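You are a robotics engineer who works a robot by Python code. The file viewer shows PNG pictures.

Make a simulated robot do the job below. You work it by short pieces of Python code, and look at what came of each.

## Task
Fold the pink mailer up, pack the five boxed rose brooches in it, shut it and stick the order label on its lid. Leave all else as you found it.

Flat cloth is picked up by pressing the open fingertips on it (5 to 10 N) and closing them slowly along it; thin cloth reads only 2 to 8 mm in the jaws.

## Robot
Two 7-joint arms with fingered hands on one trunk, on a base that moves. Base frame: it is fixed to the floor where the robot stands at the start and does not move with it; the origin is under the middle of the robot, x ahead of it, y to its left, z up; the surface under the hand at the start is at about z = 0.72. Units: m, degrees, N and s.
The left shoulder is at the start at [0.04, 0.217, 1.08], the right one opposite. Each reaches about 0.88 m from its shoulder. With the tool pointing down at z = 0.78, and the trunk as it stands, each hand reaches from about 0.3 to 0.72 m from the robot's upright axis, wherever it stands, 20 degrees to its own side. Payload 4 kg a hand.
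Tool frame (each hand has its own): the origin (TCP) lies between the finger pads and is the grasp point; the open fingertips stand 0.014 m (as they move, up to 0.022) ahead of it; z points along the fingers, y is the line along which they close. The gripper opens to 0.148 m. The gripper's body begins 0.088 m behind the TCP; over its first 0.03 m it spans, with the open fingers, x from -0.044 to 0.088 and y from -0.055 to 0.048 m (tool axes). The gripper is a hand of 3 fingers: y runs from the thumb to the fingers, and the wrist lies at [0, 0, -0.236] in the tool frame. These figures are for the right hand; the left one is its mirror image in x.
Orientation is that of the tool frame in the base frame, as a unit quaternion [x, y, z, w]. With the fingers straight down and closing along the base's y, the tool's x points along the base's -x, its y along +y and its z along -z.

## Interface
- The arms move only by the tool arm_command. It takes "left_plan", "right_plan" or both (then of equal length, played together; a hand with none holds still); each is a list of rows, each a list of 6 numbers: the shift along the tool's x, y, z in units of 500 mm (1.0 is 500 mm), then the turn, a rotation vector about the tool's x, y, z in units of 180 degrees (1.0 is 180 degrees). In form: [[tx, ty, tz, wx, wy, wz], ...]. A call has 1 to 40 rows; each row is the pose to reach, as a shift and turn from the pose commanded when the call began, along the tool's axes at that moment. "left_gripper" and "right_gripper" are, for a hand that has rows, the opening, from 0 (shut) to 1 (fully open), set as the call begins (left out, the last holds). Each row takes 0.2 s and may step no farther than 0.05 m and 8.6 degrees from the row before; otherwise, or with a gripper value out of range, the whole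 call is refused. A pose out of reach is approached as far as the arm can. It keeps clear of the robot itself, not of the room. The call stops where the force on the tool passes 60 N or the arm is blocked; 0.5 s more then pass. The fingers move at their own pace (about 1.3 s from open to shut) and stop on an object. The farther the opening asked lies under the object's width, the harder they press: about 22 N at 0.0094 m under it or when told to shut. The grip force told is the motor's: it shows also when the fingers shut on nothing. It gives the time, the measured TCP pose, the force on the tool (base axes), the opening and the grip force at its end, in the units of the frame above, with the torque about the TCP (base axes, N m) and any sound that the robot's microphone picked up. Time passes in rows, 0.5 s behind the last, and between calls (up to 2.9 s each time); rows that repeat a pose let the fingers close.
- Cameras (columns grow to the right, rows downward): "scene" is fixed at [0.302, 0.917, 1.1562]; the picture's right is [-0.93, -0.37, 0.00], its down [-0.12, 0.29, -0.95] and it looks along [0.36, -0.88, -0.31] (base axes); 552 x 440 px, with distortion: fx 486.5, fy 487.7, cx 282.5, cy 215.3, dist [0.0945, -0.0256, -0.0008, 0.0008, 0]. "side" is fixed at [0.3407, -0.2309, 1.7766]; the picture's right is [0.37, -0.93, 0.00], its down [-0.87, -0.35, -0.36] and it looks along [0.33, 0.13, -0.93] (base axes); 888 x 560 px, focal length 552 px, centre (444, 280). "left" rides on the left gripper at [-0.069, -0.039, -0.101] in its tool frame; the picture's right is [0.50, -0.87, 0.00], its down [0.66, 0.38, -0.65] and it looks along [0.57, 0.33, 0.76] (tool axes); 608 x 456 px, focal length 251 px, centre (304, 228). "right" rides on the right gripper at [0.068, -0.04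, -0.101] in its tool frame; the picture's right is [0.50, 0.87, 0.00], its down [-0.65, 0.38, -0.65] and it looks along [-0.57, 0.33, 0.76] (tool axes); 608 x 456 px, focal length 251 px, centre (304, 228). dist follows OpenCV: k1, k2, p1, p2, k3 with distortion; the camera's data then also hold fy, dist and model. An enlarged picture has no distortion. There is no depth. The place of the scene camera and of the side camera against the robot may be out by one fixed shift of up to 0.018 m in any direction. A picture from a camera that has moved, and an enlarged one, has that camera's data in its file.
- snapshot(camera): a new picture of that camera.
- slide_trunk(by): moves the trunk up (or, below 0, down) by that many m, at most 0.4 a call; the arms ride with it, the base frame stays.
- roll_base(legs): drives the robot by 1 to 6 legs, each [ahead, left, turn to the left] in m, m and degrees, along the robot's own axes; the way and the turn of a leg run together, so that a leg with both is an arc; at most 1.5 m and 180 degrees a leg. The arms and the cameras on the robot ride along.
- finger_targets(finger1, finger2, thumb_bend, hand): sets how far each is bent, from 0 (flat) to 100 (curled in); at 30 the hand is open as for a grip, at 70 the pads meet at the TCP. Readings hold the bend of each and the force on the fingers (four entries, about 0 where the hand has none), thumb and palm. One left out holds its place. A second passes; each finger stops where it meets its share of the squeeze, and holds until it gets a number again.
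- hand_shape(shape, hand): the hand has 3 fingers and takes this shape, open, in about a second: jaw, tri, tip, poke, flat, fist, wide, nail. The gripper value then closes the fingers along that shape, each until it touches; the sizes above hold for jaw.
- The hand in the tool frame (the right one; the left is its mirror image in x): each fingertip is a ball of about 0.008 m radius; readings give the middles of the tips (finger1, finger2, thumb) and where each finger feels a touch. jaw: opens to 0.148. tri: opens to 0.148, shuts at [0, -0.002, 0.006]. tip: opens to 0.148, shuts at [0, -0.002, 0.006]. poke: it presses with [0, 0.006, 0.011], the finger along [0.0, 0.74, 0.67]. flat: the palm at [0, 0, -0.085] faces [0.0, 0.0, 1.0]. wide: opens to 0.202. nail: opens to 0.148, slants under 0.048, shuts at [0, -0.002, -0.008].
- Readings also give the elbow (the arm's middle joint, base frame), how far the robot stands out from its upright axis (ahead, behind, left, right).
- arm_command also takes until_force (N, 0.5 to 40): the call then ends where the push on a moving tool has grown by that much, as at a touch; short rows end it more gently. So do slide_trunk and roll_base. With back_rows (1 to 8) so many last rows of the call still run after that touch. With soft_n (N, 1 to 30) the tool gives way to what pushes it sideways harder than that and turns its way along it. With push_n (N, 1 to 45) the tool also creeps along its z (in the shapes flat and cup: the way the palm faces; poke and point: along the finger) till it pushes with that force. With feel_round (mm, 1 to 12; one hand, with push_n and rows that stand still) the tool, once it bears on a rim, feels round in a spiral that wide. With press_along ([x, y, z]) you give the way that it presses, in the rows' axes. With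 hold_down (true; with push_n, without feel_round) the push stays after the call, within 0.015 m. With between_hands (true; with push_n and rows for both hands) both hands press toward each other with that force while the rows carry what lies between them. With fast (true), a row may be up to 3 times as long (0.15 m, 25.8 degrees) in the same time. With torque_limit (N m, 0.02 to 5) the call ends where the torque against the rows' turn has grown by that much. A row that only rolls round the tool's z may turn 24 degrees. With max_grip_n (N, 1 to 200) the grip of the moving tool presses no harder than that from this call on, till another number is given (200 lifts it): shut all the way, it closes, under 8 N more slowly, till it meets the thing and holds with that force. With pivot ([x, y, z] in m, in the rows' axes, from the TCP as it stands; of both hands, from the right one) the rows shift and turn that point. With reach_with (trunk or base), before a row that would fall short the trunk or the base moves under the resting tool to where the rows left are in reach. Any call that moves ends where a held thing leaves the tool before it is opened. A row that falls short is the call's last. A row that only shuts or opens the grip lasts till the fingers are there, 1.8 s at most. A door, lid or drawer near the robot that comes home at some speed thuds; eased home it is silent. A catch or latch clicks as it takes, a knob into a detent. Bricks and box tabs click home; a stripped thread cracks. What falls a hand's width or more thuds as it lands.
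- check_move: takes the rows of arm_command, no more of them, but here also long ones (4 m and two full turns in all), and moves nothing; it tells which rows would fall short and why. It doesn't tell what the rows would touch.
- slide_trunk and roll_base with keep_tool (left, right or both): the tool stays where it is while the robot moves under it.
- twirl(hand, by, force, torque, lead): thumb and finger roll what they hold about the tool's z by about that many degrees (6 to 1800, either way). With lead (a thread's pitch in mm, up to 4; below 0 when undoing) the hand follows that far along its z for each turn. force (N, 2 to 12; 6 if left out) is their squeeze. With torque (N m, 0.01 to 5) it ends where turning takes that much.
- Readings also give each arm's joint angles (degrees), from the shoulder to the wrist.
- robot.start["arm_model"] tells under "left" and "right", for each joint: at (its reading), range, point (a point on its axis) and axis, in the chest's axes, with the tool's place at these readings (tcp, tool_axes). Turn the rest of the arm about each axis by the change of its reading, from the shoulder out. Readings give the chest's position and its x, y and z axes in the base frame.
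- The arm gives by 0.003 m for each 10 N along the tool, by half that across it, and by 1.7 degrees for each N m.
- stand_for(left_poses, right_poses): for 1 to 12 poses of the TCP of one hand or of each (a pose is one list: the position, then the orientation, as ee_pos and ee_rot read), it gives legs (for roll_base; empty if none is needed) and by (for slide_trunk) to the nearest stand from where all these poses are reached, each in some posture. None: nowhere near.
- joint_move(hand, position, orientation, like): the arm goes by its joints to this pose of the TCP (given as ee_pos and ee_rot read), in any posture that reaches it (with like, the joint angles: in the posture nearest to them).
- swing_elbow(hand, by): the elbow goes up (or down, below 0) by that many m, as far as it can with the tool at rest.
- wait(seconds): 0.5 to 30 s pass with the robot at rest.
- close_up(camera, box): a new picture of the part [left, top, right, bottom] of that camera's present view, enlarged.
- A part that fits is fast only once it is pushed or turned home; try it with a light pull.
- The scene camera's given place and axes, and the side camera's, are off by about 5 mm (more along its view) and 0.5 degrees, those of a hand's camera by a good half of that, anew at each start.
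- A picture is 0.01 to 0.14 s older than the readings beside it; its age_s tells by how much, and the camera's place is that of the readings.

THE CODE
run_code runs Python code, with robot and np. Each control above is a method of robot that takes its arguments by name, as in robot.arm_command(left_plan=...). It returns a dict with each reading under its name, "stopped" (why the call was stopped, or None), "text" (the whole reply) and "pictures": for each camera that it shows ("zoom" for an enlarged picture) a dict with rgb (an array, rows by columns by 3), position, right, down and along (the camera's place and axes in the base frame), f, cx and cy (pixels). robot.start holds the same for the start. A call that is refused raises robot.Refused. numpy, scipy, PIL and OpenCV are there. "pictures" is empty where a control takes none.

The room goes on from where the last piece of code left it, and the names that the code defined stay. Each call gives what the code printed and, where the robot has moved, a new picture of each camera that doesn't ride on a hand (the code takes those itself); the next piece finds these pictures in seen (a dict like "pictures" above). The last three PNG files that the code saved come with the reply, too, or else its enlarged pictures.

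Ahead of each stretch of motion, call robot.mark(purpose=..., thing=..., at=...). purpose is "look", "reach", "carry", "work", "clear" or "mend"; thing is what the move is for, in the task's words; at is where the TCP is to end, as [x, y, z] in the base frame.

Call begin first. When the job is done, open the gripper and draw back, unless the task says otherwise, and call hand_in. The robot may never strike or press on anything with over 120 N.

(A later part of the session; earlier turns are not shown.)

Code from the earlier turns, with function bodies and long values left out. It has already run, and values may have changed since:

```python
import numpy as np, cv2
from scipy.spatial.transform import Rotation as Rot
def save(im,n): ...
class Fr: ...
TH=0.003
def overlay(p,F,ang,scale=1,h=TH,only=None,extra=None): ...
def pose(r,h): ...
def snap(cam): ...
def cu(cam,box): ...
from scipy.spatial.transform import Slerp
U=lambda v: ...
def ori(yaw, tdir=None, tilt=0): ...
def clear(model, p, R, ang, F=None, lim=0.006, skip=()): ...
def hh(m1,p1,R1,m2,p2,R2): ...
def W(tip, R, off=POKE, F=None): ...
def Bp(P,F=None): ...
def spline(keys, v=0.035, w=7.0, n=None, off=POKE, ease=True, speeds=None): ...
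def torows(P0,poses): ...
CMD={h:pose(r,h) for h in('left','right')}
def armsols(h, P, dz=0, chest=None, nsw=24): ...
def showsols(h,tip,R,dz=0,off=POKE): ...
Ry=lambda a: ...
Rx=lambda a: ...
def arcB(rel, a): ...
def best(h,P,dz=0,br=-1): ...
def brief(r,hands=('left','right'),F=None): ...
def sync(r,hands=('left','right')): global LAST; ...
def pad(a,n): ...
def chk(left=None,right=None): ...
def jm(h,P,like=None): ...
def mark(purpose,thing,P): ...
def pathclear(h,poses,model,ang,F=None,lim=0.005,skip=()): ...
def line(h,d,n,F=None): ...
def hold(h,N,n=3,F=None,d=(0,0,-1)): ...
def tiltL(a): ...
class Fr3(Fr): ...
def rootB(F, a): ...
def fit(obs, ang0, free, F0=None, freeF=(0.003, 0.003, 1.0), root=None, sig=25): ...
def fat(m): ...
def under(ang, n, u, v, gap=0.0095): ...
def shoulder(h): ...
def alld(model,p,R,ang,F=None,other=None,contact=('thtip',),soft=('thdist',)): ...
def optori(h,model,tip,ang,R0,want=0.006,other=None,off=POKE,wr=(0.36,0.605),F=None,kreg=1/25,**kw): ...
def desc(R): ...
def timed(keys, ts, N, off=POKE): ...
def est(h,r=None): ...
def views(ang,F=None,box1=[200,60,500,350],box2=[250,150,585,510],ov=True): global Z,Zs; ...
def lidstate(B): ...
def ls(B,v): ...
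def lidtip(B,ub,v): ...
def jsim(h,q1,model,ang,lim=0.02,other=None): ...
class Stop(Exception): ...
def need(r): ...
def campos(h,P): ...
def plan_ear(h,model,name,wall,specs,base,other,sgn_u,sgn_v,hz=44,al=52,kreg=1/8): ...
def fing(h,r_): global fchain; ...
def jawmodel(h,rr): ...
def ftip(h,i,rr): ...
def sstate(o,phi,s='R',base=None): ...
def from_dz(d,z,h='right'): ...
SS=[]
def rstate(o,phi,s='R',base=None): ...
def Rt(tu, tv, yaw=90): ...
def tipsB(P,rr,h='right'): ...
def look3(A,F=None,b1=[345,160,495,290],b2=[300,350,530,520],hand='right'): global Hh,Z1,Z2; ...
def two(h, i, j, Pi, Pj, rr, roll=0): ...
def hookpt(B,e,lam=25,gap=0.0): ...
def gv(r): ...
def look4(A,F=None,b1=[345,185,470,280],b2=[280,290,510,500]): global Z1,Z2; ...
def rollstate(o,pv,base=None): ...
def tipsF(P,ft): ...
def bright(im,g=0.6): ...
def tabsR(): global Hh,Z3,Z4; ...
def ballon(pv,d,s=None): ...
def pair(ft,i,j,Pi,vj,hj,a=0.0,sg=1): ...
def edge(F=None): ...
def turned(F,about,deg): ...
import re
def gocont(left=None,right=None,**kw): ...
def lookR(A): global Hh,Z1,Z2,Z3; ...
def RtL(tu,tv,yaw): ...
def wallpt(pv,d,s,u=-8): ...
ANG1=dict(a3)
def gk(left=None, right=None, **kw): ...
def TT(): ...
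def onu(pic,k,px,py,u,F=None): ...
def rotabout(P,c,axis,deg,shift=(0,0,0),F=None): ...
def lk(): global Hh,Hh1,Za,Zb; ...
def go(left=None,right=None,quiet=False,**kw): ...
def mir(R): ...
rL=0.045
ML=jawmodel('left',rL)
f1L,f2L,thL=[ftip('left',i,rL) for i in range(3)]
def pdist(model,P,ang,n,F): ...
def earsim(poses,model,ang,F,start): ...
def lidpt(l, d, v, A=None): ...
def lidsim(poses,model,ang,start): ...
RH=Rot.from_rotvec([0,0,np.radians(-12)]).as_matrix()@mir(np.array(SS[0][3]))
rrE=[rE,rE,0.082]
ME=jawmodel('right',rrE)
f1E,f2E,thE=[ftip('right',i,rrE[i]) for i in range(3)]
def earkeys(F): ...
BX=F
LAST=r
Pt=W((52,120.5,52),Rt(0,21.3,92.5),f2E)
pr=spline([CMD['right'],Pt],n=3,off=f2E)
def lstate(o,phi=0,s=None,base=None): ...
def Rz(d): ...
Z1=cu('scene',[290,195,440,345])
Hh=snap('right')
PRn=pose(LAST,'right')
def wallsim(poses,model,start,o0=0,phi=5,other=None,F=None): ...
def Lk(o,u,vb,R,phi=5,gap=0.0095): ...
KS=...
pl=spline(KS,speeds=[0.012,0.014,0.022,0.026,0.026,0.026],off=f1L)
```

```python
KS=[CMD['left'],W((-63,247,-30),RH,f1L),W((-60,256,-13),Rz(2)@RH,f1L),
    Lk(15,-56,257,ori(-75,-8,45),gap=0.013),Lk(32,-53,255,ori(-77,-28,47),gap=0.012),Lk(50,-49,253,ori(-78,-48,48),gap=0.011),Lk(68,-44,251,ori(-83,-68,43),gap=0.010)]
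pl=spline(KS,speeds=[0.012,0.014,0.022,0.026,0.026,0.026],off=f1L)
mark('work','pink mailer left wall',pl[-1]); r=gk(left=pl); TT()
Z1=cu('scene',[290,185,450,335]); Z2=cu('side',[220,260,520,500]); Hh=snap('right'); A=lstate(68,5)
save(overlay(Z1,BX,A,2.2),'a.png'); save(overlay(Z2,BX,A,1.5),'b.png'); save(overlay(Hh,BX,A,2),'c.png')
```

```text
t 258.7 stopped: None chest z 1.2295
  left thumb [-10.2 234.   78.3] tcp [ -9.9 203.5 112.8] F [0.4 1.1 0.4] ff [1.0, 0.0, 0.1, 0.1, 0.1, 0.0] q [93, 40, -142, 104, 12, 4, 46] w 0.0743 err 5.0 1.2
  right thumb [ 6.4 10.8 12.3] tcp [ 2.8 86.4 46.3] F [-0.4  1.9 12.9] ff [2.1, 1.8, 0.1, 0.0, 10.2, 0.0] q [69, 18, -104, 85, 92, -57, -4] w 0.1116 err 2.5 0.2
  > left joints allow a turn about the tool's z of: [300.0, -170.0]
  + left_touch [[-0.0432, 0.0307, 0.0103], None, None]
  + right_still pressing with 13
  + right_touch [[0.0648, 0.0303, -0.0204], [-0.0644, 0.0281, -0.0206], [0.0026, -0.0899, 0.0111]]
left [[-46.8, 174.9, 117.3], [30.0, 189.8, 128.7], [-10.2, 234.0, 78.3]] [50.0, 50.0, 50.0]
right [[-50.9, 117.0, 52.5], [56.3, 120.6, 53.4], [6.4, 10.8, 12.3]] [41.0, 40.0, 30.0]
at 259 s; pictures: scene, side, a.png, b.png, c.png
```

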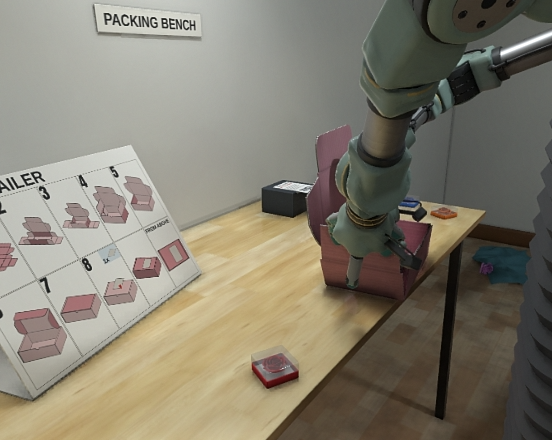

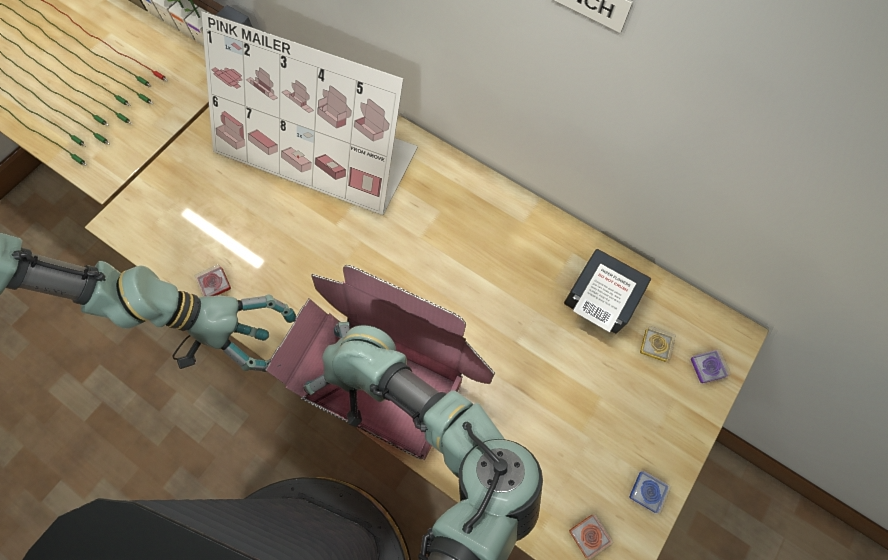

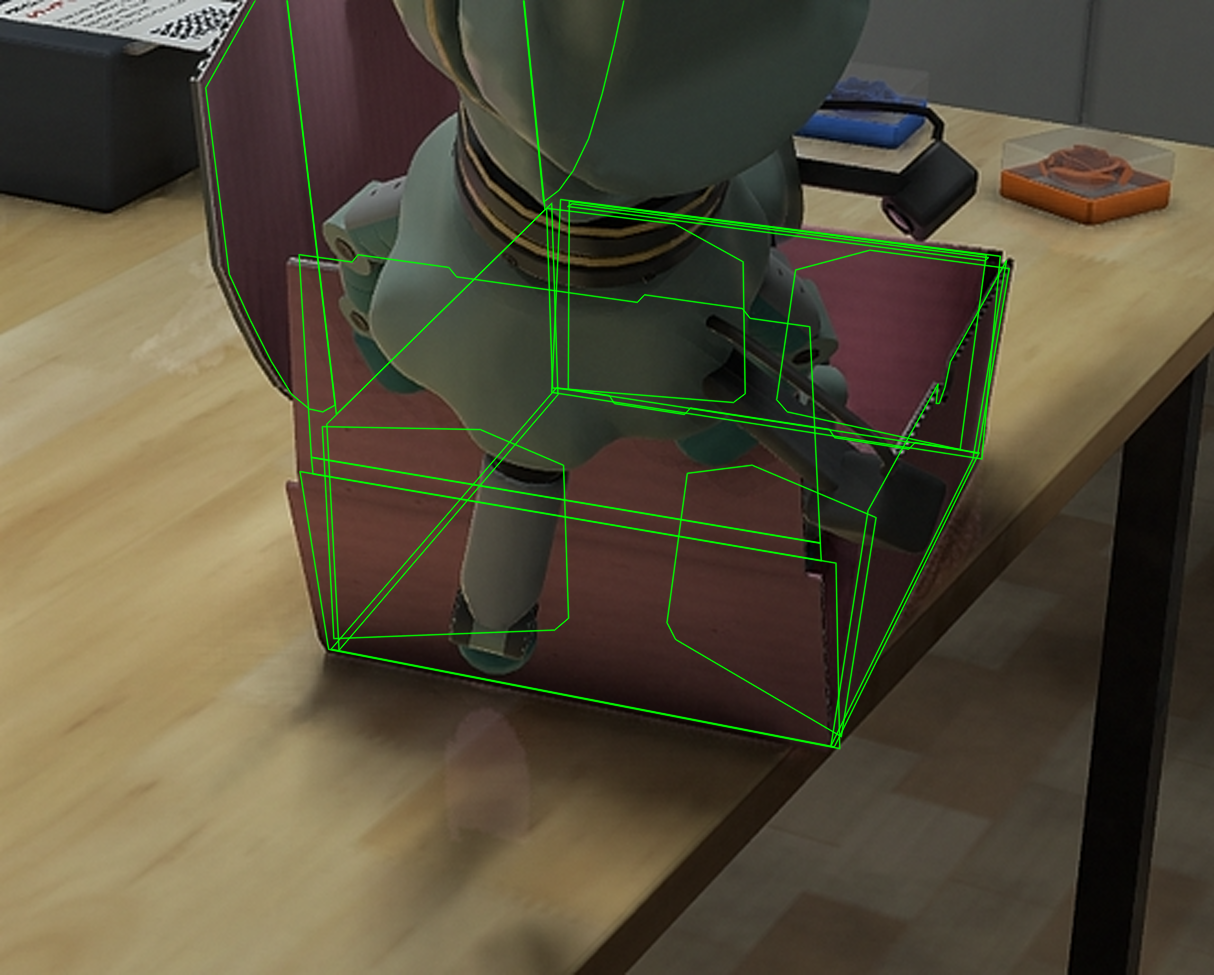

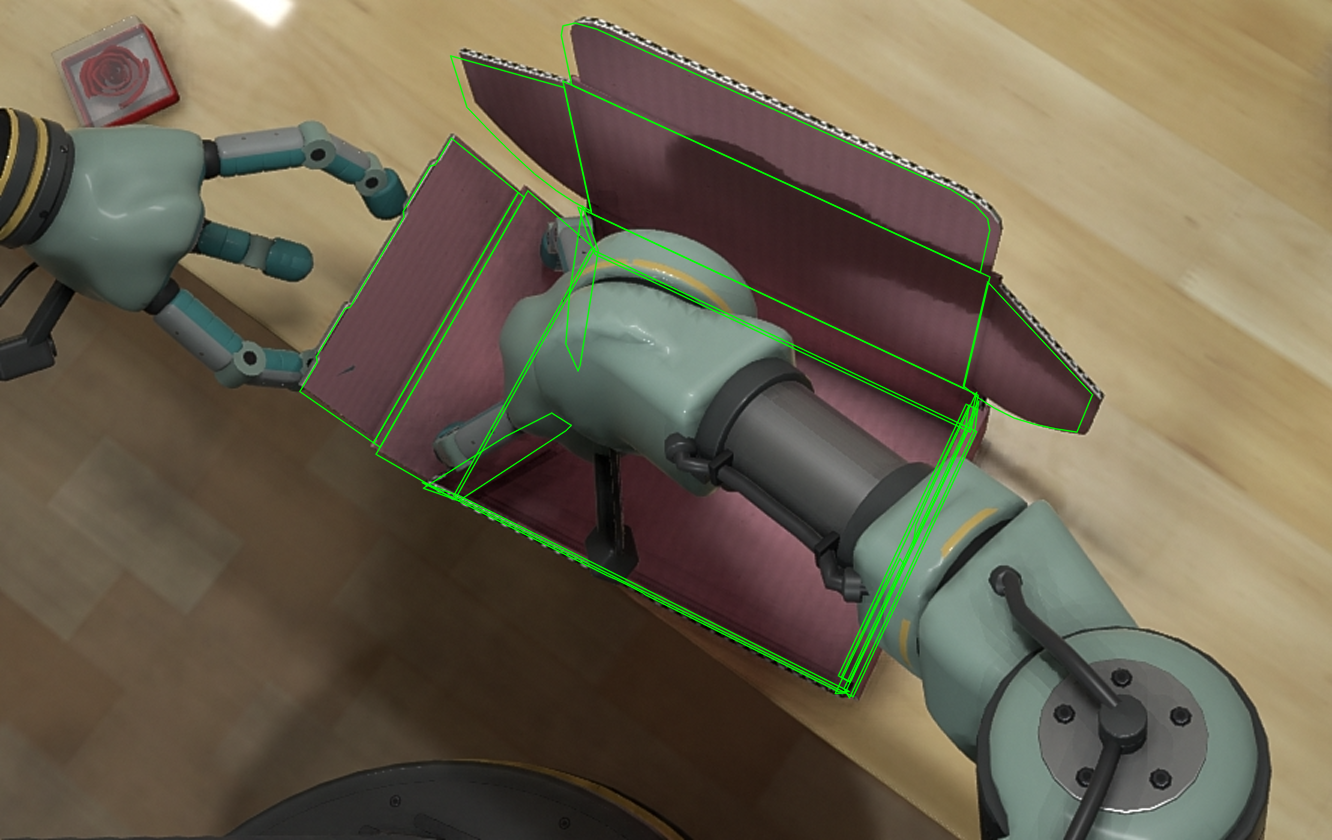

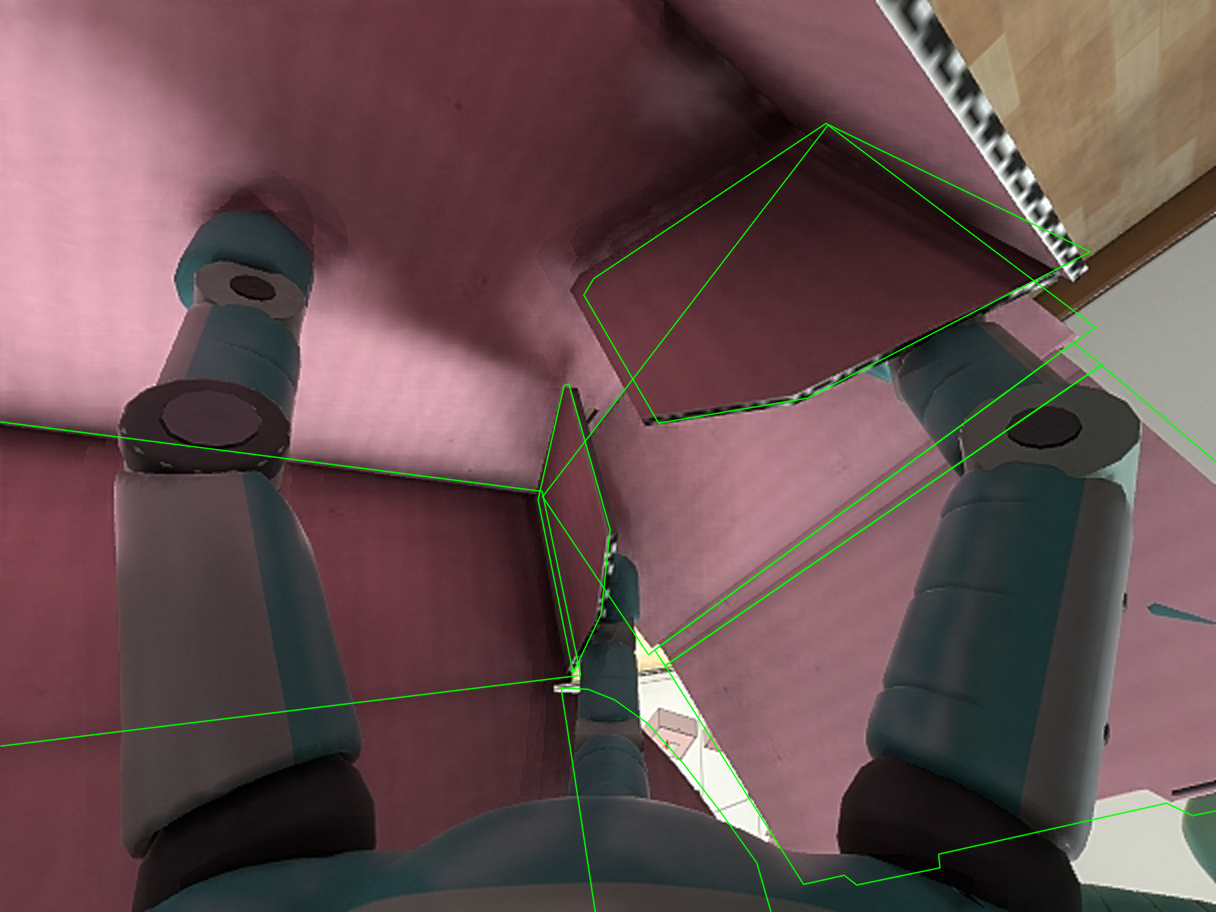

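```python
A=lstate(66,6)
obs=[(Z1,2.2,'iL',70.5,273.8,0,288,261),(Z1,2.2,'oL',77.6,195,0,286,482),(Z1,2.2,'oL',-77.6,195,0,821,575),(Z2,1.5,'iL',70.5,273.8,1.5,454,134),(Z2,1.5,'iL',-70.5,273.8,1.5,301,390),(Z2,1.5,'oL',77.6,195,1.5,526,187),
 (Z2,1.5,'fR',268.7,-174,1.5,1101,396),(Z2,1.5,'fL',268.7,174,1.5,462,51),(Z1,2.2,'F',-150.6,-117,1.5,1010,261),(Z2,1.5,'F',-150.6,-117,1.5,848,695),(Z2,1.5,'oR',77.6,-195,0,988,402),(Z1,2.2,'base',76.3,120,0,327,652),
 (Hh,2,'F',-150.6,117,1.5,1082,273),(Hh,2,'eFL',-132.7,188.3,1.5,648,422)]
F,a,G=fit(obs,A,['oL','iL','F','eFL'],freeF=(0.01,0.01,3)); BX=F; ANG1.update(a); A0=dict(ANG1); print(edge()); TT()
CMD['right']=pose(LAST,'right'); t0=1000*BX.l(CMD['right'][0]+CMD['right'][1]@thE); print(t0,desc(Bp(CMD['right'])[1]))
h0=t0[2]
K=[CMD['right'],W((t0[0],t0[1]+5,h0),Rt(0,31,91),thE),W((t0[0]-1,t0[1]+6,h0),Rt(0,40.5,90),thE),W((t0[0]-2,-20,h0),Rt(0,42,90),thE),W((2,-58,h0),Rt(0,42,90),thE)]
pr=spline(K,v=0.022,w=5,off=thE)
for P in pr: print(tipsB(P,rrE),{k:v for k,v in clear(ME,*Bp(P),A0,BX,0.008,skip=('thtip','thdist')).items()})
print(chk(right=pr)); print(clear(ME,*Bp(pr[-1]),lstate(90,90),BX,0.03,skip=('thtip','thdist')),clear(ME,*Bp(pr[-1]),lstate(90,60),BX,0.03,skip=('thtip','thdist')))
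```

```text
shift [ 1.6 -2.3  0. ] turn -0.3 {'B': 85.6, 'lid': -3.8, 'fR': 16.6, 'F': 85.8, 'eFR': 90.0, 'eBR': 90.0, 'eFL': 123.2, 'eBL': 111.0, 'oR': 90.0, 'sR': 82.0, 'iR': 98.0, 'oL': 65.1, 'sL': 2.7, 'iL': 7.1} res mm [0.1, 0.1, 0.5, 0.3, 0.5, 0.5, 0.0, 0.3, 0.4, -1.7, 0.7, -0.3, -0.1, -1.1, -0.9, 0.2, -0.2, -0.5, -3.0, 0.1, 0.8, 1.0, 0.0, 0.4, 0.2, -0.1, -1.0, 0.5]
[-102, -84, -65, -44]
left [[-49.3, 177.0, 117.3], [27.3, 192.2, 128.7], [-13.1, 236.3, 78.3]] [50.0, 50.0, 50.0]
right [[-53.1, 119.0, 52.5], [54.1, 123.2, 53.4], [4.8, 13.1, 12.3]] [41.0, 40.0, 30.0]
[ 4.42783407 13.98633302 12.25405855] [93, 91, 20]
[[-52, 117, 53], [52, 121, 55], [4, 15, 12]] {'eBL:f2dist': -2.1, 'eBL:f2tip': 2.8, 'eBL:f2mid': -2.7, 'eFL:f1dist': -0.3, 'eFL:f1tip': 4.1, 'eFL:f1mid': -0.7}
[[-51, 117, 60], [53, 120, 61], [5, 17, 12]] {'eBL:f2dist': -4.1, 'eBL:f2tip': 1.5, 'eBL:f2mid': -1.3, 'eFL:f1dist': -0.4, 'eFL:f1tip': 4.8, 'eFL:f1mid': 0.6}
[[-50, 115, 68], [54, 117, 69], [4, 19, 12]] {'eBL:f2dist': -4.0, 'eBL:f2tip': -1.6, 'eBL:f2mid': 5.2, 'eFL:f1dist': 0.8, 'eFL:f1tip': 4.3, 'eFL:f1mid': 5.4}
[[-49, 111, 76], [55, 112, 76], [4, 20, 12]] {'eBL:f2dist': -2.4, 'eBL:f2tip': -5.1, 'eFL:f1dist': 1.7, 'eFL:f1tip': 2.2}
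[[-49, 106, 83], [55, 107, 83], [4, 20, 12]] {'eBL:f2dist': 4.6, 'eBL:f2tip': 0.3, 'eFL:f1dist': 5.4, 'eFL:f1tip': 3.0}
[[-49, 95, 86], [55, 95, 86], [3, 11, 12]] {'eBL:f2tip': 5.8, 'eFL:f1dist': 7.3, 'eFL:f1tip': 3.1}
[[-49, 69, 87], [54, 69, 87], [3, -14, 12]] {}
[[-50, 48, 87], [54, 48, 87], [2, -35, 12]] {}
[[-50, 33, 87], [54, 33, 87], [2, -51, 12]] {}
[[-50, 25, 87], [54, 25, 87], [2, -58, 12]] {}
every row is in reach
right fingertips at the last pose, as now bent (base frame): [[0.425, -0.045, 0.801], [0.532, -0.053, 0.801], [0.471, -0.133, 0.722]]
{'base:thmid': 19.3, 'F:f1dist': 24.2, 'F:f1tip': 22.8, 'B:f2dist': 21.2, 'B:f2tip': 19.6, 'B:f2mid': 29.4, 'lid:f2prox': 16.4, 'lid:f2dist': 18.7, 'lid:f2tip': 18.4, 'lid:f2mid': 18.2, 'iL:f1tip': 6.5, 'iL:f1mid': 26.9, 'iL:f2tip': 6.6, 'iL:f2dist': 11.1, 'iL:f1dist': 11.1, 'iL:f2mid': 26.9, 'eBR:thmid': 27.7, 'eBR:thprox': 22.9, 'eFR:thmid': 28.6, 'eFR:thprox': 23.9, 'oR:thprox': 24.0, 'sR:thprox': 18.9, 'iR:thmid': 23.6, 'iR:thprox': 17.5, 'table:thmid': 22.3} {'base:thmid': 19.3, 'F:f1dist': 24.2, 'F:f1tip': 22.8, 'B:f2dist': 21.2, 'B:f2tip': 19.6, 'B:f2mid': 29.4, 'lid:f2prox': 16.4, 'lid:f2dist': 18.7, 'lid:f2tip': 18.4, 'lid:f2mid': 18.2, 'eBR:thmid': 27.7, 'eBR:thprox': 22.9, 'eFR:thmid': 28.6, 'eFR:thprox': 23.9, 'oR:thprox': 24.0, 'sR:thprox': 18.9, 'iR:thmid': 23.6, 'iR:thprox': 17.5, 'table:thmid': 22.3}
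at 259 s; pictures: scene, side
```

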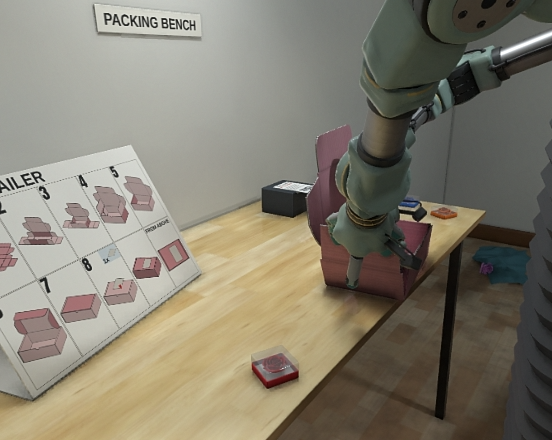

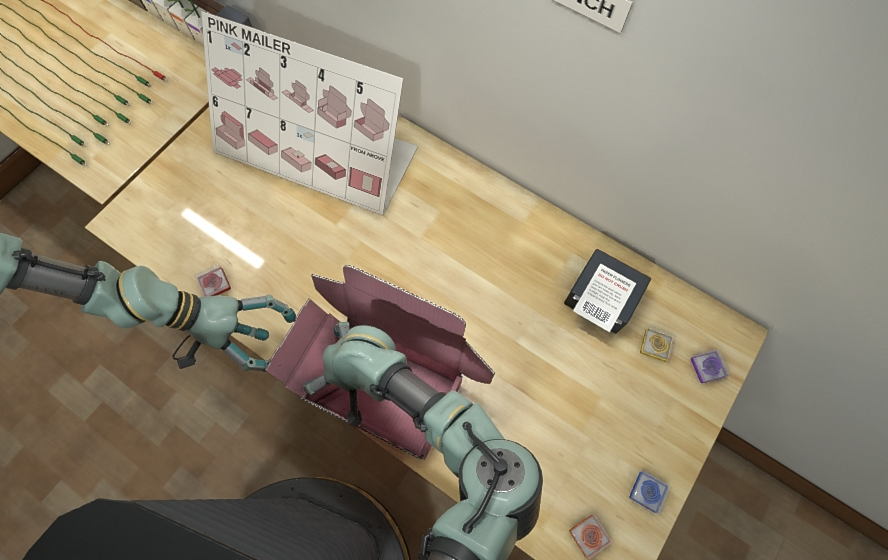

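```python
def gpush(h,poses,N,hold_down=True,d=(0,0,-1)):
    for it in range(3):
        r=go(**{h:poses},quiet=True,push_n=N,hold_down=hold_down,press_along=[float(a) for a in CMD[h][1].T@BX.d(U(np.array(d,float)))])
        m=re.match(r'stopped in row (\d+).*held thing left',r['stopped'] or '')
        if not m: break
        poses=poses[int(m.group(1))-1:]; print('resumed')
    brief(r); return r
K=[CMD['right'],W((t0[0],t0[1]+5,h0),Rt(0,31,91),thE),W((t0[0]-1,t0[1]+6,h0),Rt(0,43,90),thE),W((t0[0]-2,-20,h0),Rt(0,43.5,90),thE),W((2,-62,h0),Rt(0,43.5,90),thE)]
pr=spline(K,v=0.022,w=5,off=thE)
mark('work','pink mailer',pr[-1]); r=gpush('right',pr,12); TT()
Z1=cu('scene',[290,185,450,335]); Z2=cu('side',[220,260,520,500]); Hh=snap('right'); A=dict(ANG1); A.update(eFL=85,eBL=85)
save(overlay(Z1,BX,A,2.2),'a.png'); save(overlay(Z2,BX,A,1.5),'b.png'); save(overlay(Hh,BX,A,2),'c.png')
```

```text
>> stopped in row 11 (right hand): the held thing left the tool; the commanded pose is now the measured one
resumed
t 262.3 stopped: None chest z 1.2288
  left thumb [-11.8 235.1  79.2] tcp [-11.3 204.5 113.6] F [-0.2 -0.  -0.3] ff [0.3, 0.0, 0.1, 0.0, 0.1, 0.0] q [93, 40, -142, 104, 12, 4, 46] w 0.0739 err 4.2 1.2
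  right thumb [  0.8 -51.1  12.6] tcp [ 0.6 -6.6 69.6] F [-0.4  1.2  5.1] ff [0.0, 0.0, 0.0, 0.1, 7.5, 0.1] q [55, 41, -86, 91, 111, -45, -44] w 0.0998 err 0.0 0.0
  > right joints allow a turn about the tool's z of: [260.0, -130.0]
  + right_still pressing with 12
  + right_touch [None, None, [0.0011, -0.0787, 0.0154]]
left [[-46.8, 176.0, 117.9], [28.6, 191.0, 129.4], [-11.8, 235.1, 79.2]] [50.0, 50.0, 50.0]
right [[-48.8, 19.2, 86.9], [52.0, 19.4, 87.2], [0.8, -51.1, 12.6]] [43.0, 42.0, 32.0]
at 262 s; pictures: scene, side, a.png, b.png, c.png
```

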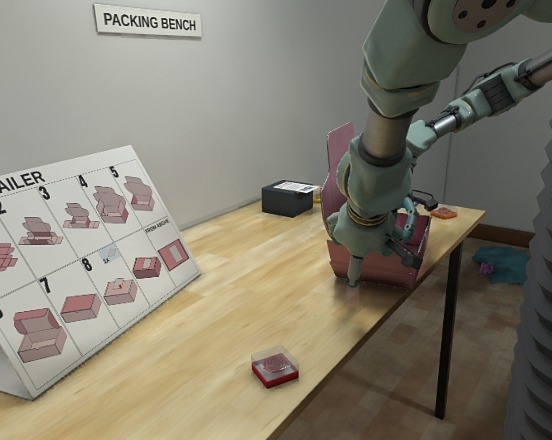

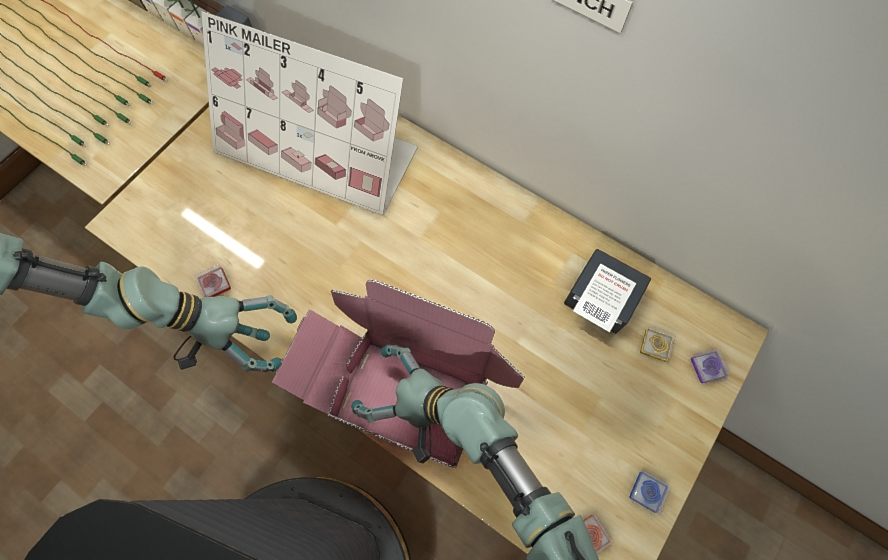

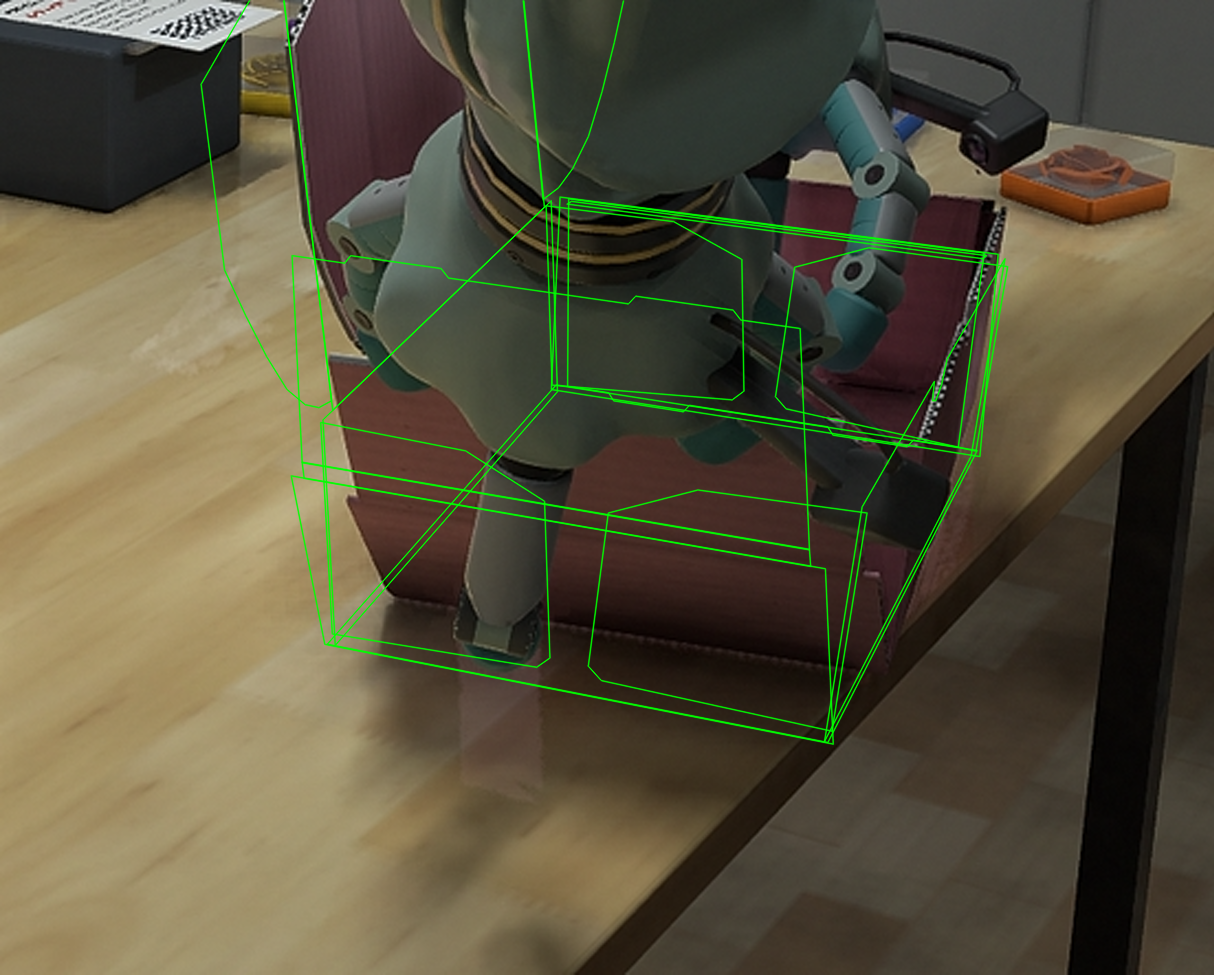

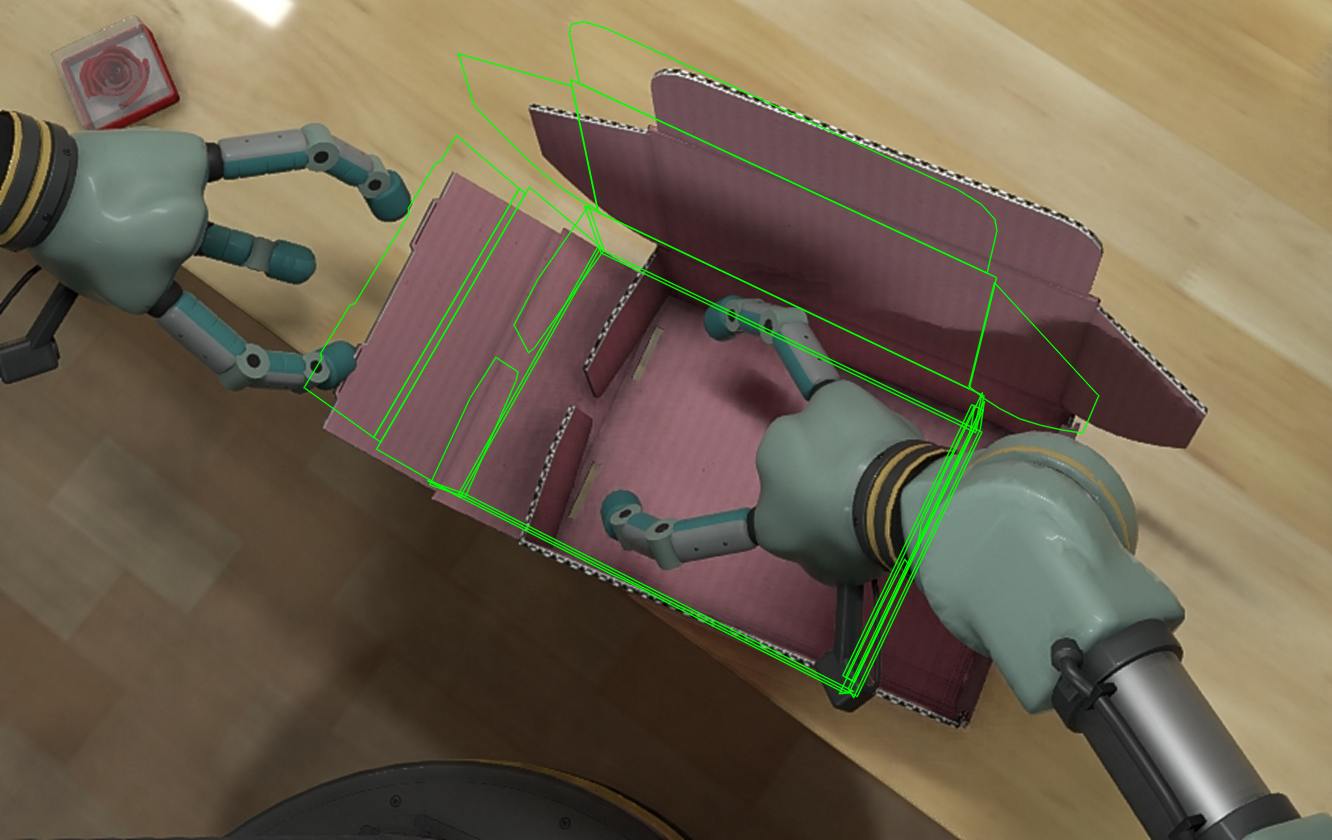

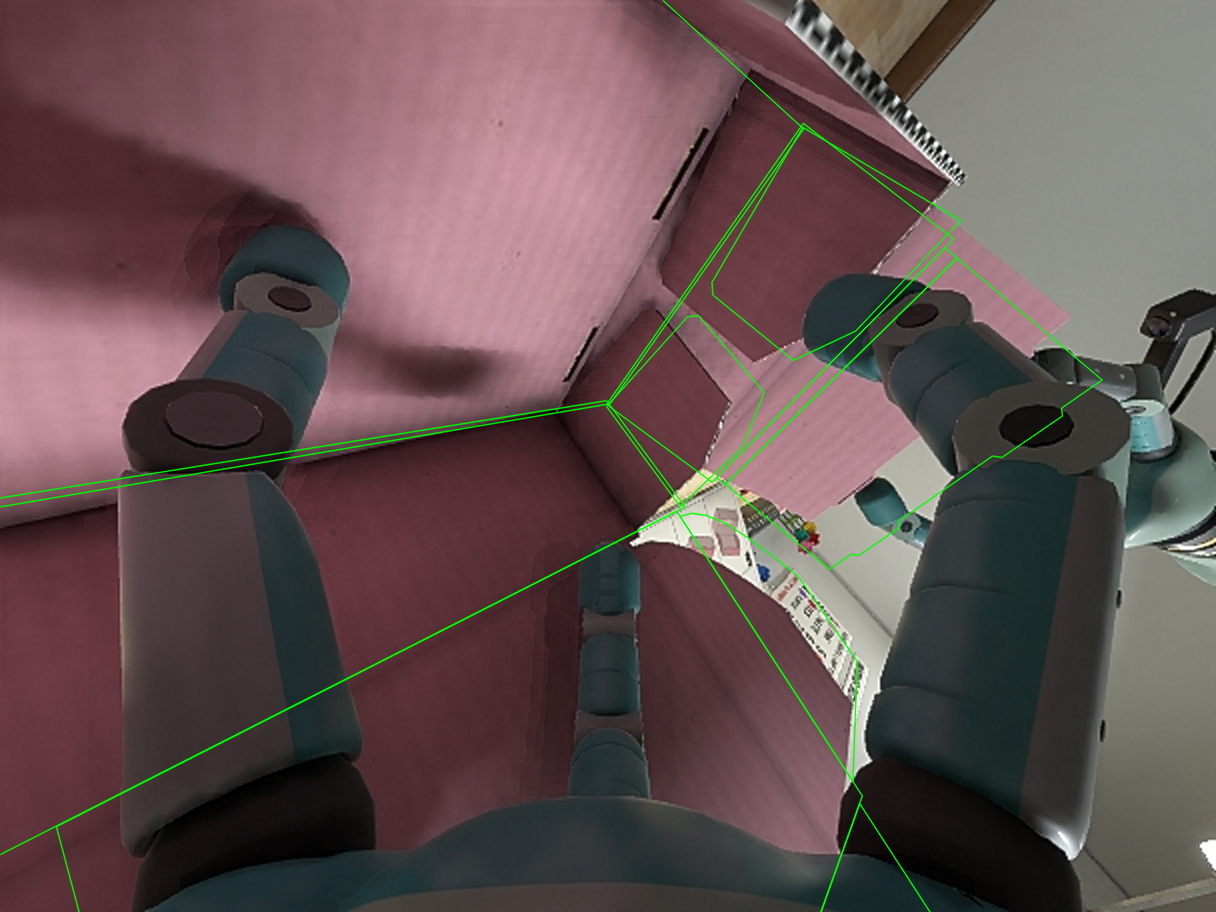

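```python
A=lstate(45,5); A.update(eFL=86,eBL=84)
obs=[(Z1,2.2,'iL',70.5,273.8,0,329,359),(Z1,2.2,'oL',77.6,195,0,347,497),(Z1,2.2,'oL',-77.6,195,0,877,574),(Z2,1.5,'iL',70.5,273.8,1.5,454,173),(Z2,1.5,'iL',-70.5,273.8,1.5,324,427),(Z2,1.5,'oL',77.6,195,1.5,565,228),(Z2,1.5,'oL',-77.6,195,1.5,432,496),
 (Z2,1.5,'fR',268.7,-174,1.5,1205,411),(Z2,1.5,'fL',268.7,174,1.5,530,106),(Z1,2.2,'F',-150.6,-117,1.5,1004,209),(Z2,1.5,'F',-150.6,-117,1.5,962,723),(Z2,1.5,'F',-150.6,117,1.5,521,541),(Z1,2.2,'base',76.3,120,0,391,596),
 (Z2,1.5,'base',55,113.5,3,662,330),(Z2,1.5,'base',25,113.5,3,637,379),(Z2,1.5,'base',-25,113.5,3,598,463),(Z2,1.5,'base',-55,113.5,3,573,516),
 (Hh,2,'F',-150.6,117,1.5,960,181),(Hh,2,'eFL',-132.7,188.3,1.5,753,362),(Z2,1.5,'eFL',-132.7,188.3,1.5,573,406),(Z2,1.5,'eBL',132.7,188.3,1.5,586,369),(Z2,1.5,'B',150,117,1.5,656,246)]
F0=Fr(*BX.w(np.array([0,-0.06,0]))[:2],BX.a+3,BX.o[2])
F,a,G=fit(obs,A,['oL','iL','F','B','lid','eFL','eBL'],F0=F0,freeF=(0.03,0.03,6)); BX=F; ANG1.update(a); A0=dict(ANG1); print(edge(),BX.o,BX.a); TT()
save(overlay(Z2,BX,ANG1,1.5),'b.png'); save(overlay(Hh,BX,ANG1,2),'c.png')
```

```text
shift [3.8 8.8 0. ] turn 0.89 {'B': 85.2, 'lid': -2.3, 'fR': 16.6, 'F': 86.6, 'eFR': 90.0, 'eBR': 90.0, 'eFL': 83.7, 'eBL': 82.2, 'oR': 90.0, 'sR': 82.0, 'iR': 98.0, 'oL': 46.7, 'sL': 2.2, 'iL': 3.9} res mm [-0.5, -0.1, -0.2, 0.5, 0.2, 0.7, 0.4, -0.7, -0.4, 0.4, 0.9, -0.1, 1.5, 1.4, 0.1, -0.2, 0.1, 0.4, -1.3, -0.2, -2.0, 0.5, -0.3, -0.7, 0.7, 0.5, -1.4, -0.7, -0.1, -0.4, -0.1, -0.0, 0.5, -0.5, -0.2, -1.7, -0.1, -2.7, 0.2, -0.0, -0.1, 0.1, 1.0, 0.2]
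[-121, -95, -69, -38] [ 0.47330483 -0.12540264  0.71928545] -0.03816939946744202
left [[-34.6, 229.9, 117.9], [41.7, 239.7, 129.4], [4.3, 286.5, 79.2]] [50.0, 50.0, 50.0]
right [[-47.2, 73.6, 86.9], [53.3, 67.0, 87.2], [-2.5, 0.1, 12.6]] [43.0, 42.0, 32.0]
at 262 s; pictures: b.png, c.png
```

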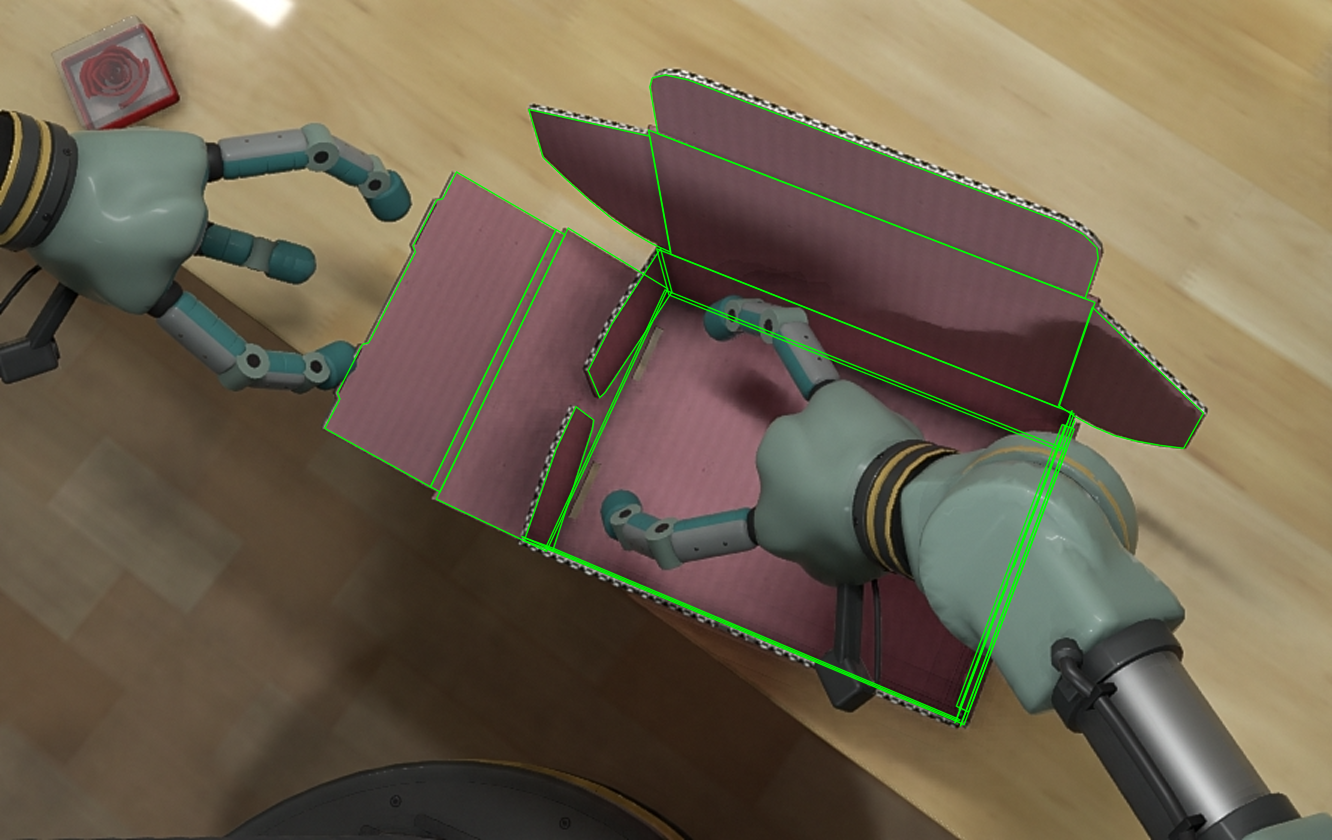

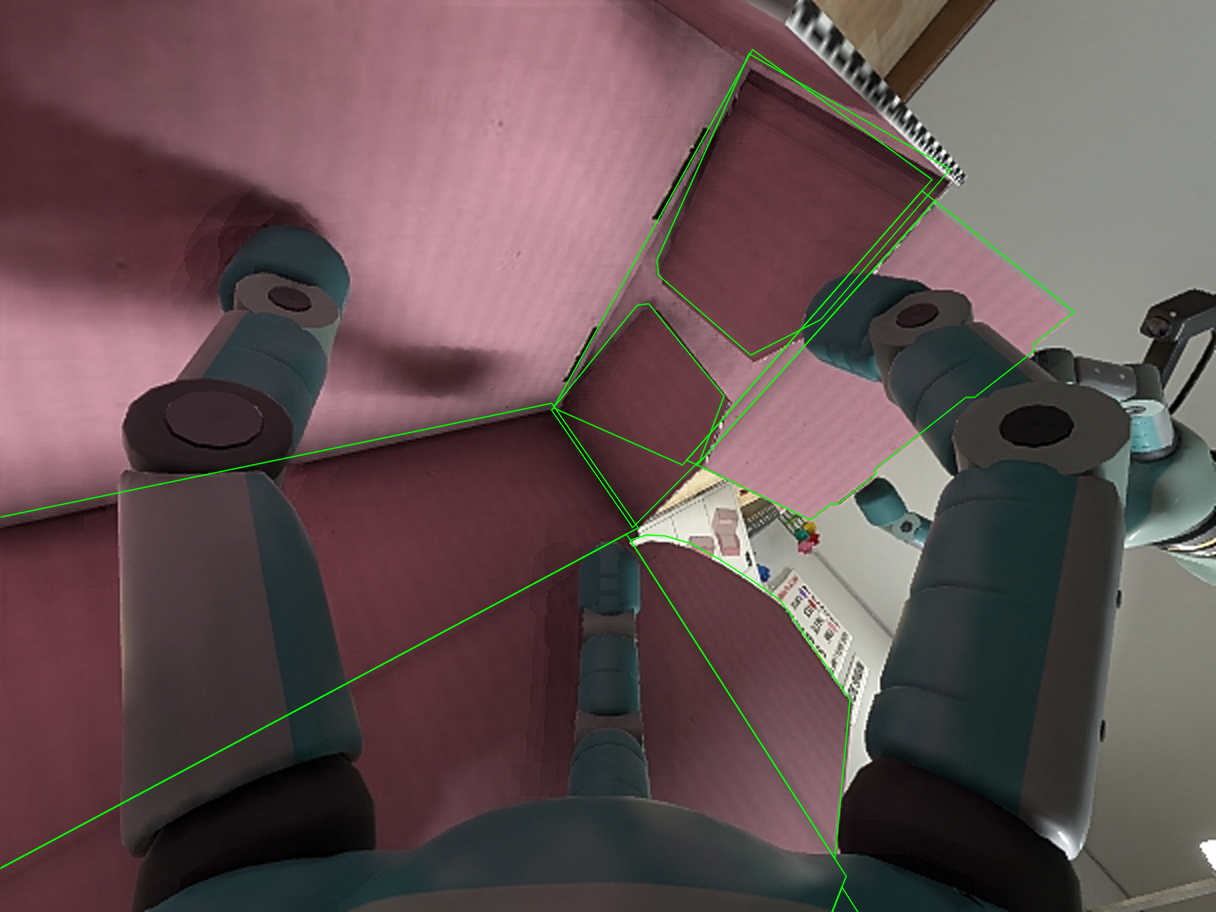

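```python
fmL=(f1L+f2L)/2
rrS=[0.021,0.082,0.021]; MS=jawmodel('right',rrS); f1S,f2S,thS=[ftip('right',i,rrS[i]) for i in range(3)]; pmS=(f1S+thS)/2
def lst(o,phi):
    a=lstate(o,phi,np.interp(phi,[0,50,115,180],[0,25,42,55])); a['eFL']=a['eBL']=np.interp(o,[45,90],[83,90]); return a
def Lm(o,phi,d,R,gap=0.0095,u=0): return W(under(lst(o,phi),'iL',u,201.5+d,gap),R,fmL)
CMD['left']=est('left')
KL1=[CMD['left'],Lm(44,5,54,ori(-86,-76,42),gap=0.016)]
KL2=[KL1[-1],Lm(60,8,52,ori(-89,-86,37),gap=0.011),Lm(77,10,51,ori(-90,-90,31)),Lm(90,14,50,ori(-90,-90,25)),Lm(90.5,42,49,ori(-90,-90,18)),Lm(90,68,48,ori(-90,-90,13)),Lm(90,92,48,ori(-90,-90,11)),Lm(90,116,50,ori(-90,-90,14))]
Rs=Rt(0,6,150); Ppin=W((0,-66,12),Rs,pmS)
pl1=spline(KL1,n=5,off=fmL); pl2=spline(KL2,v=0.02,off=fmL)
sts=[(44,5),(60,8),(77,10),(90,14),(90.5,42),(90,68),(90,92),(90,116)]
for P,s_ in zip(KL2,sts): print(s_,tipsB(P,rL,'left'),clear(ML,*Bp(P),lst(*s_),BX,0.008,skip=('f1tip','f2tip')),best('left',P),hh(ML,*P,MS,*Ppin))
print(len(pl2),chk(left=pl1+pl2))
print(tipsB(Ppin,rrS),clear(MS,*Bp(Ppin),lst(90,116),BX,0.015,skip=('f1tip','thtip','f1dist','thdist')),best('right',Ppin))
```

```text
(44, 5) [[-38, 223, 83], [38, 231, 92], [-1, 278, 43]] {'iL:f1mid': 2.6, 'iL:f2dist': 4.9, 'iL:f1dist': 4.1, 'iL:f2mid': 6.5} ([62, 48, -97, 97, 102, -33, -42], 47) (191, 'f1tip', 'f2tip')
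(60, 8) [[-39, 190, 115], [39, 193, 117], [0, 245, 75]] {'iL:f1mid': 4.5, 'iL:f2dist': 2.7, 'iL:f1dist': 1.6, 'iL:f2mid': 5.7} ([65, 42, -94, 97, 106, -49, -31], 47) (172, 'f1tip', 'f2dist')
(77, 10) [[-39, 151, 131], [39, 151, 131], [0, 209, 97]] {'iL:f2dist': 1.8, 'iL:f1dist': 1.8} ([72, 35, -98, 98, 104, -55, -18], 46) (141, 'f1tip', 'f2prox')
(90, 14) [[-39, 118, 134], [39, 118, 134], [0, 179, 106]] {'iL:f2dist': 2.7, 'iL:f1dist': 2.7} ([74, 28, -97, 97, 100, -63, -5], 47) (113, 'f1tip', 'f2prox')
(90.5, 42) [[-39, 92, 126], [39, 92, 126], [0, 156, 105]] {'iL:f2dist': 4.1, 'iL:f1dist': 4.1} ([74, 21, -96, 94, 99, -73, 4], 44) (88, 'f1tip', 'f2prox')
(90, 68) [[-39, 76, 110], [39, 76, 110], [0, 142, 95]] {'iL:f2dist': 4.9, 'iL:f1dist': 4.9} ([73, 15, -96, 90, 99, -79, 8], 38) (68, 'f1tip', 'f2prox')
(90, 92) [[-39, 68, 91], [39, 68, 91], [0, 134, 78]] {'oL:thdist': 6.7, 'oL:thtip': 3.2, 'sL:thdist': 6.6, 'sL:thtip': 3.4, 'iL:f2dist': 5.1, 'iL:f1dist': 5.1} ([71, 12, -97, 86, 98, -80, 8], 35) (55, 'f1tip', 'f2prox')
(90, 116) [[-39, 66, 69], [39, 66, 69], [0, 131, 53]] {'eBL:thtip': 6.2, 'eFL:thdist': 7.9, 'eFL:thtip': 5.6, 'oL:thdist': 2.9, 'oL:thtip': 0.4, 'iL:f2dist': 4.3, 'iL:f1dist': 4.3} ([69, 13, -98, 84, 95, -74, 4], 36) (48, 'f1tip', 'f2mid')
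13 every row is in reach
left fingertips at the last pose, as now bent (base frame): [[0.433, -0.058, 0.788], [0.511, -0.057, 0.787], [0.472, 0.008, 0.771]]
[[-18, -66, 12], [0, 26, 22], [18, -66, 12]] {'base:f2tip': 9.2, 'base:f2dist': 14.1, 'table:f2tip': 12.2} ([65, 36, -99, 89, 92, -73, -72], 48)
at 262 s; pictures: scene, side
```

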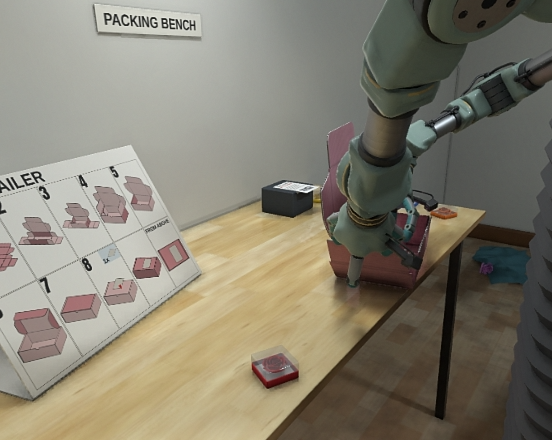

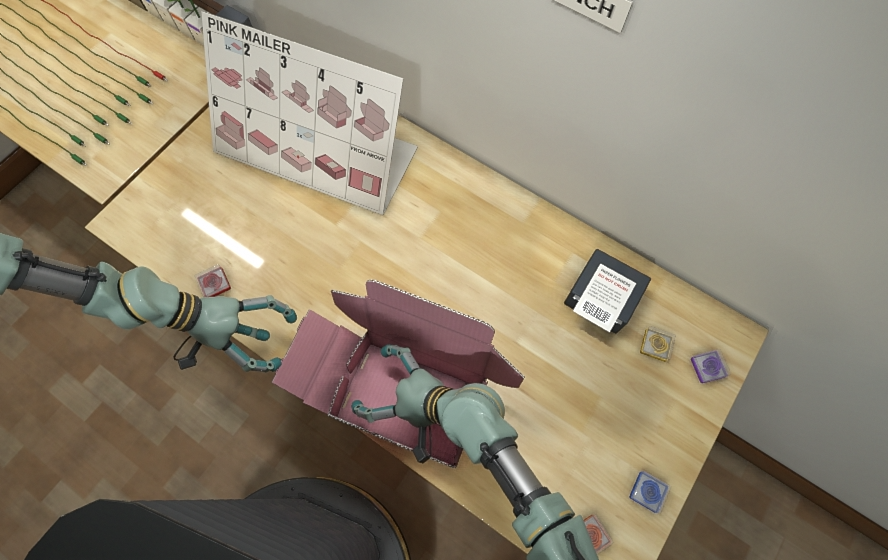

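```python
CMD['right']=pose(LAST,'right')
KR=[CMD['right'],W((0,-12,36),Rt(0,32,100),thE)]
pr=[CMD['right']]*2+spline(KR,n=4,off=thE)
for P in pr[2:]: print(tipsB(P,rrE),clear(ME,*Bp(P),A0,BX,0.008))
for t in (0.33,0.66,1): 
    M=jawmodel('right',[0.06-0.039*t,0.06+0.022*t,0.082-0.061*t]); print(clear(M,*Bp(pr[-1]),A0,BX,0.008))
KR2=[pr[-1],W((0,-20,66),Rt(0,16,132),pmS),W((0,-60,40),Rs,pmS),W((0,-66,13.5),Rs,pmS)]
pr2=spline(KR2,speeds=[0.03,0.025,0.018],off=pmS)
print(pathclear('right',pr2,MS,A0,lim=0.008)); print(chk(pl1,pr),chk(right=pr+pr2))
```

```text
[[-55, 75, 87], [49, 73, 90], [-2, -11, 15]] {'base:thdist': 7.5, 'base:thtip': 2.8, 'table:thtip': 5.8}
[[-60, 75, 88], [43, 79, 94], [-2, -11, 22]] {}
[[-66, 75, 89], [38, 84, 97], [-1, -12, 29]] {}
[[-71, 74, 90], [32, 89, 99], [0, -12, 36]] {'F:f1tip': 6.8}
{}
{}
{}
{'base:f1tip': (1.0, 11), 'base:thtip': (1.0, 11), 'base:f1dist': (5.5, 11), 'base:thdist': (5.5, 11), 'table:f1tip': (4.0, 11), 'table:thtip': (4.0, 11)}
every row is in reach
left fingertips at the last pose, as now bent (base frame): [[0.434, 0.099, 0.802], [0.511, 0.108, 0.81], [0.472, 0.154, 0.761]]
right fingertips at the last pose, as now bent (base frame): [[0.405, -0.051, 0.808], [0.506, -0.036, 0.816], [0.474, -0.131, 0.754]] every row is in reach
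right fingertips at the last pose, as now bent (base frame): [[0.423, -0.209, 0.729], [0.475, -0.121, 0.738], [0.541, -0.218, 0.726]]
at 262 s; pictures: scene, side
```

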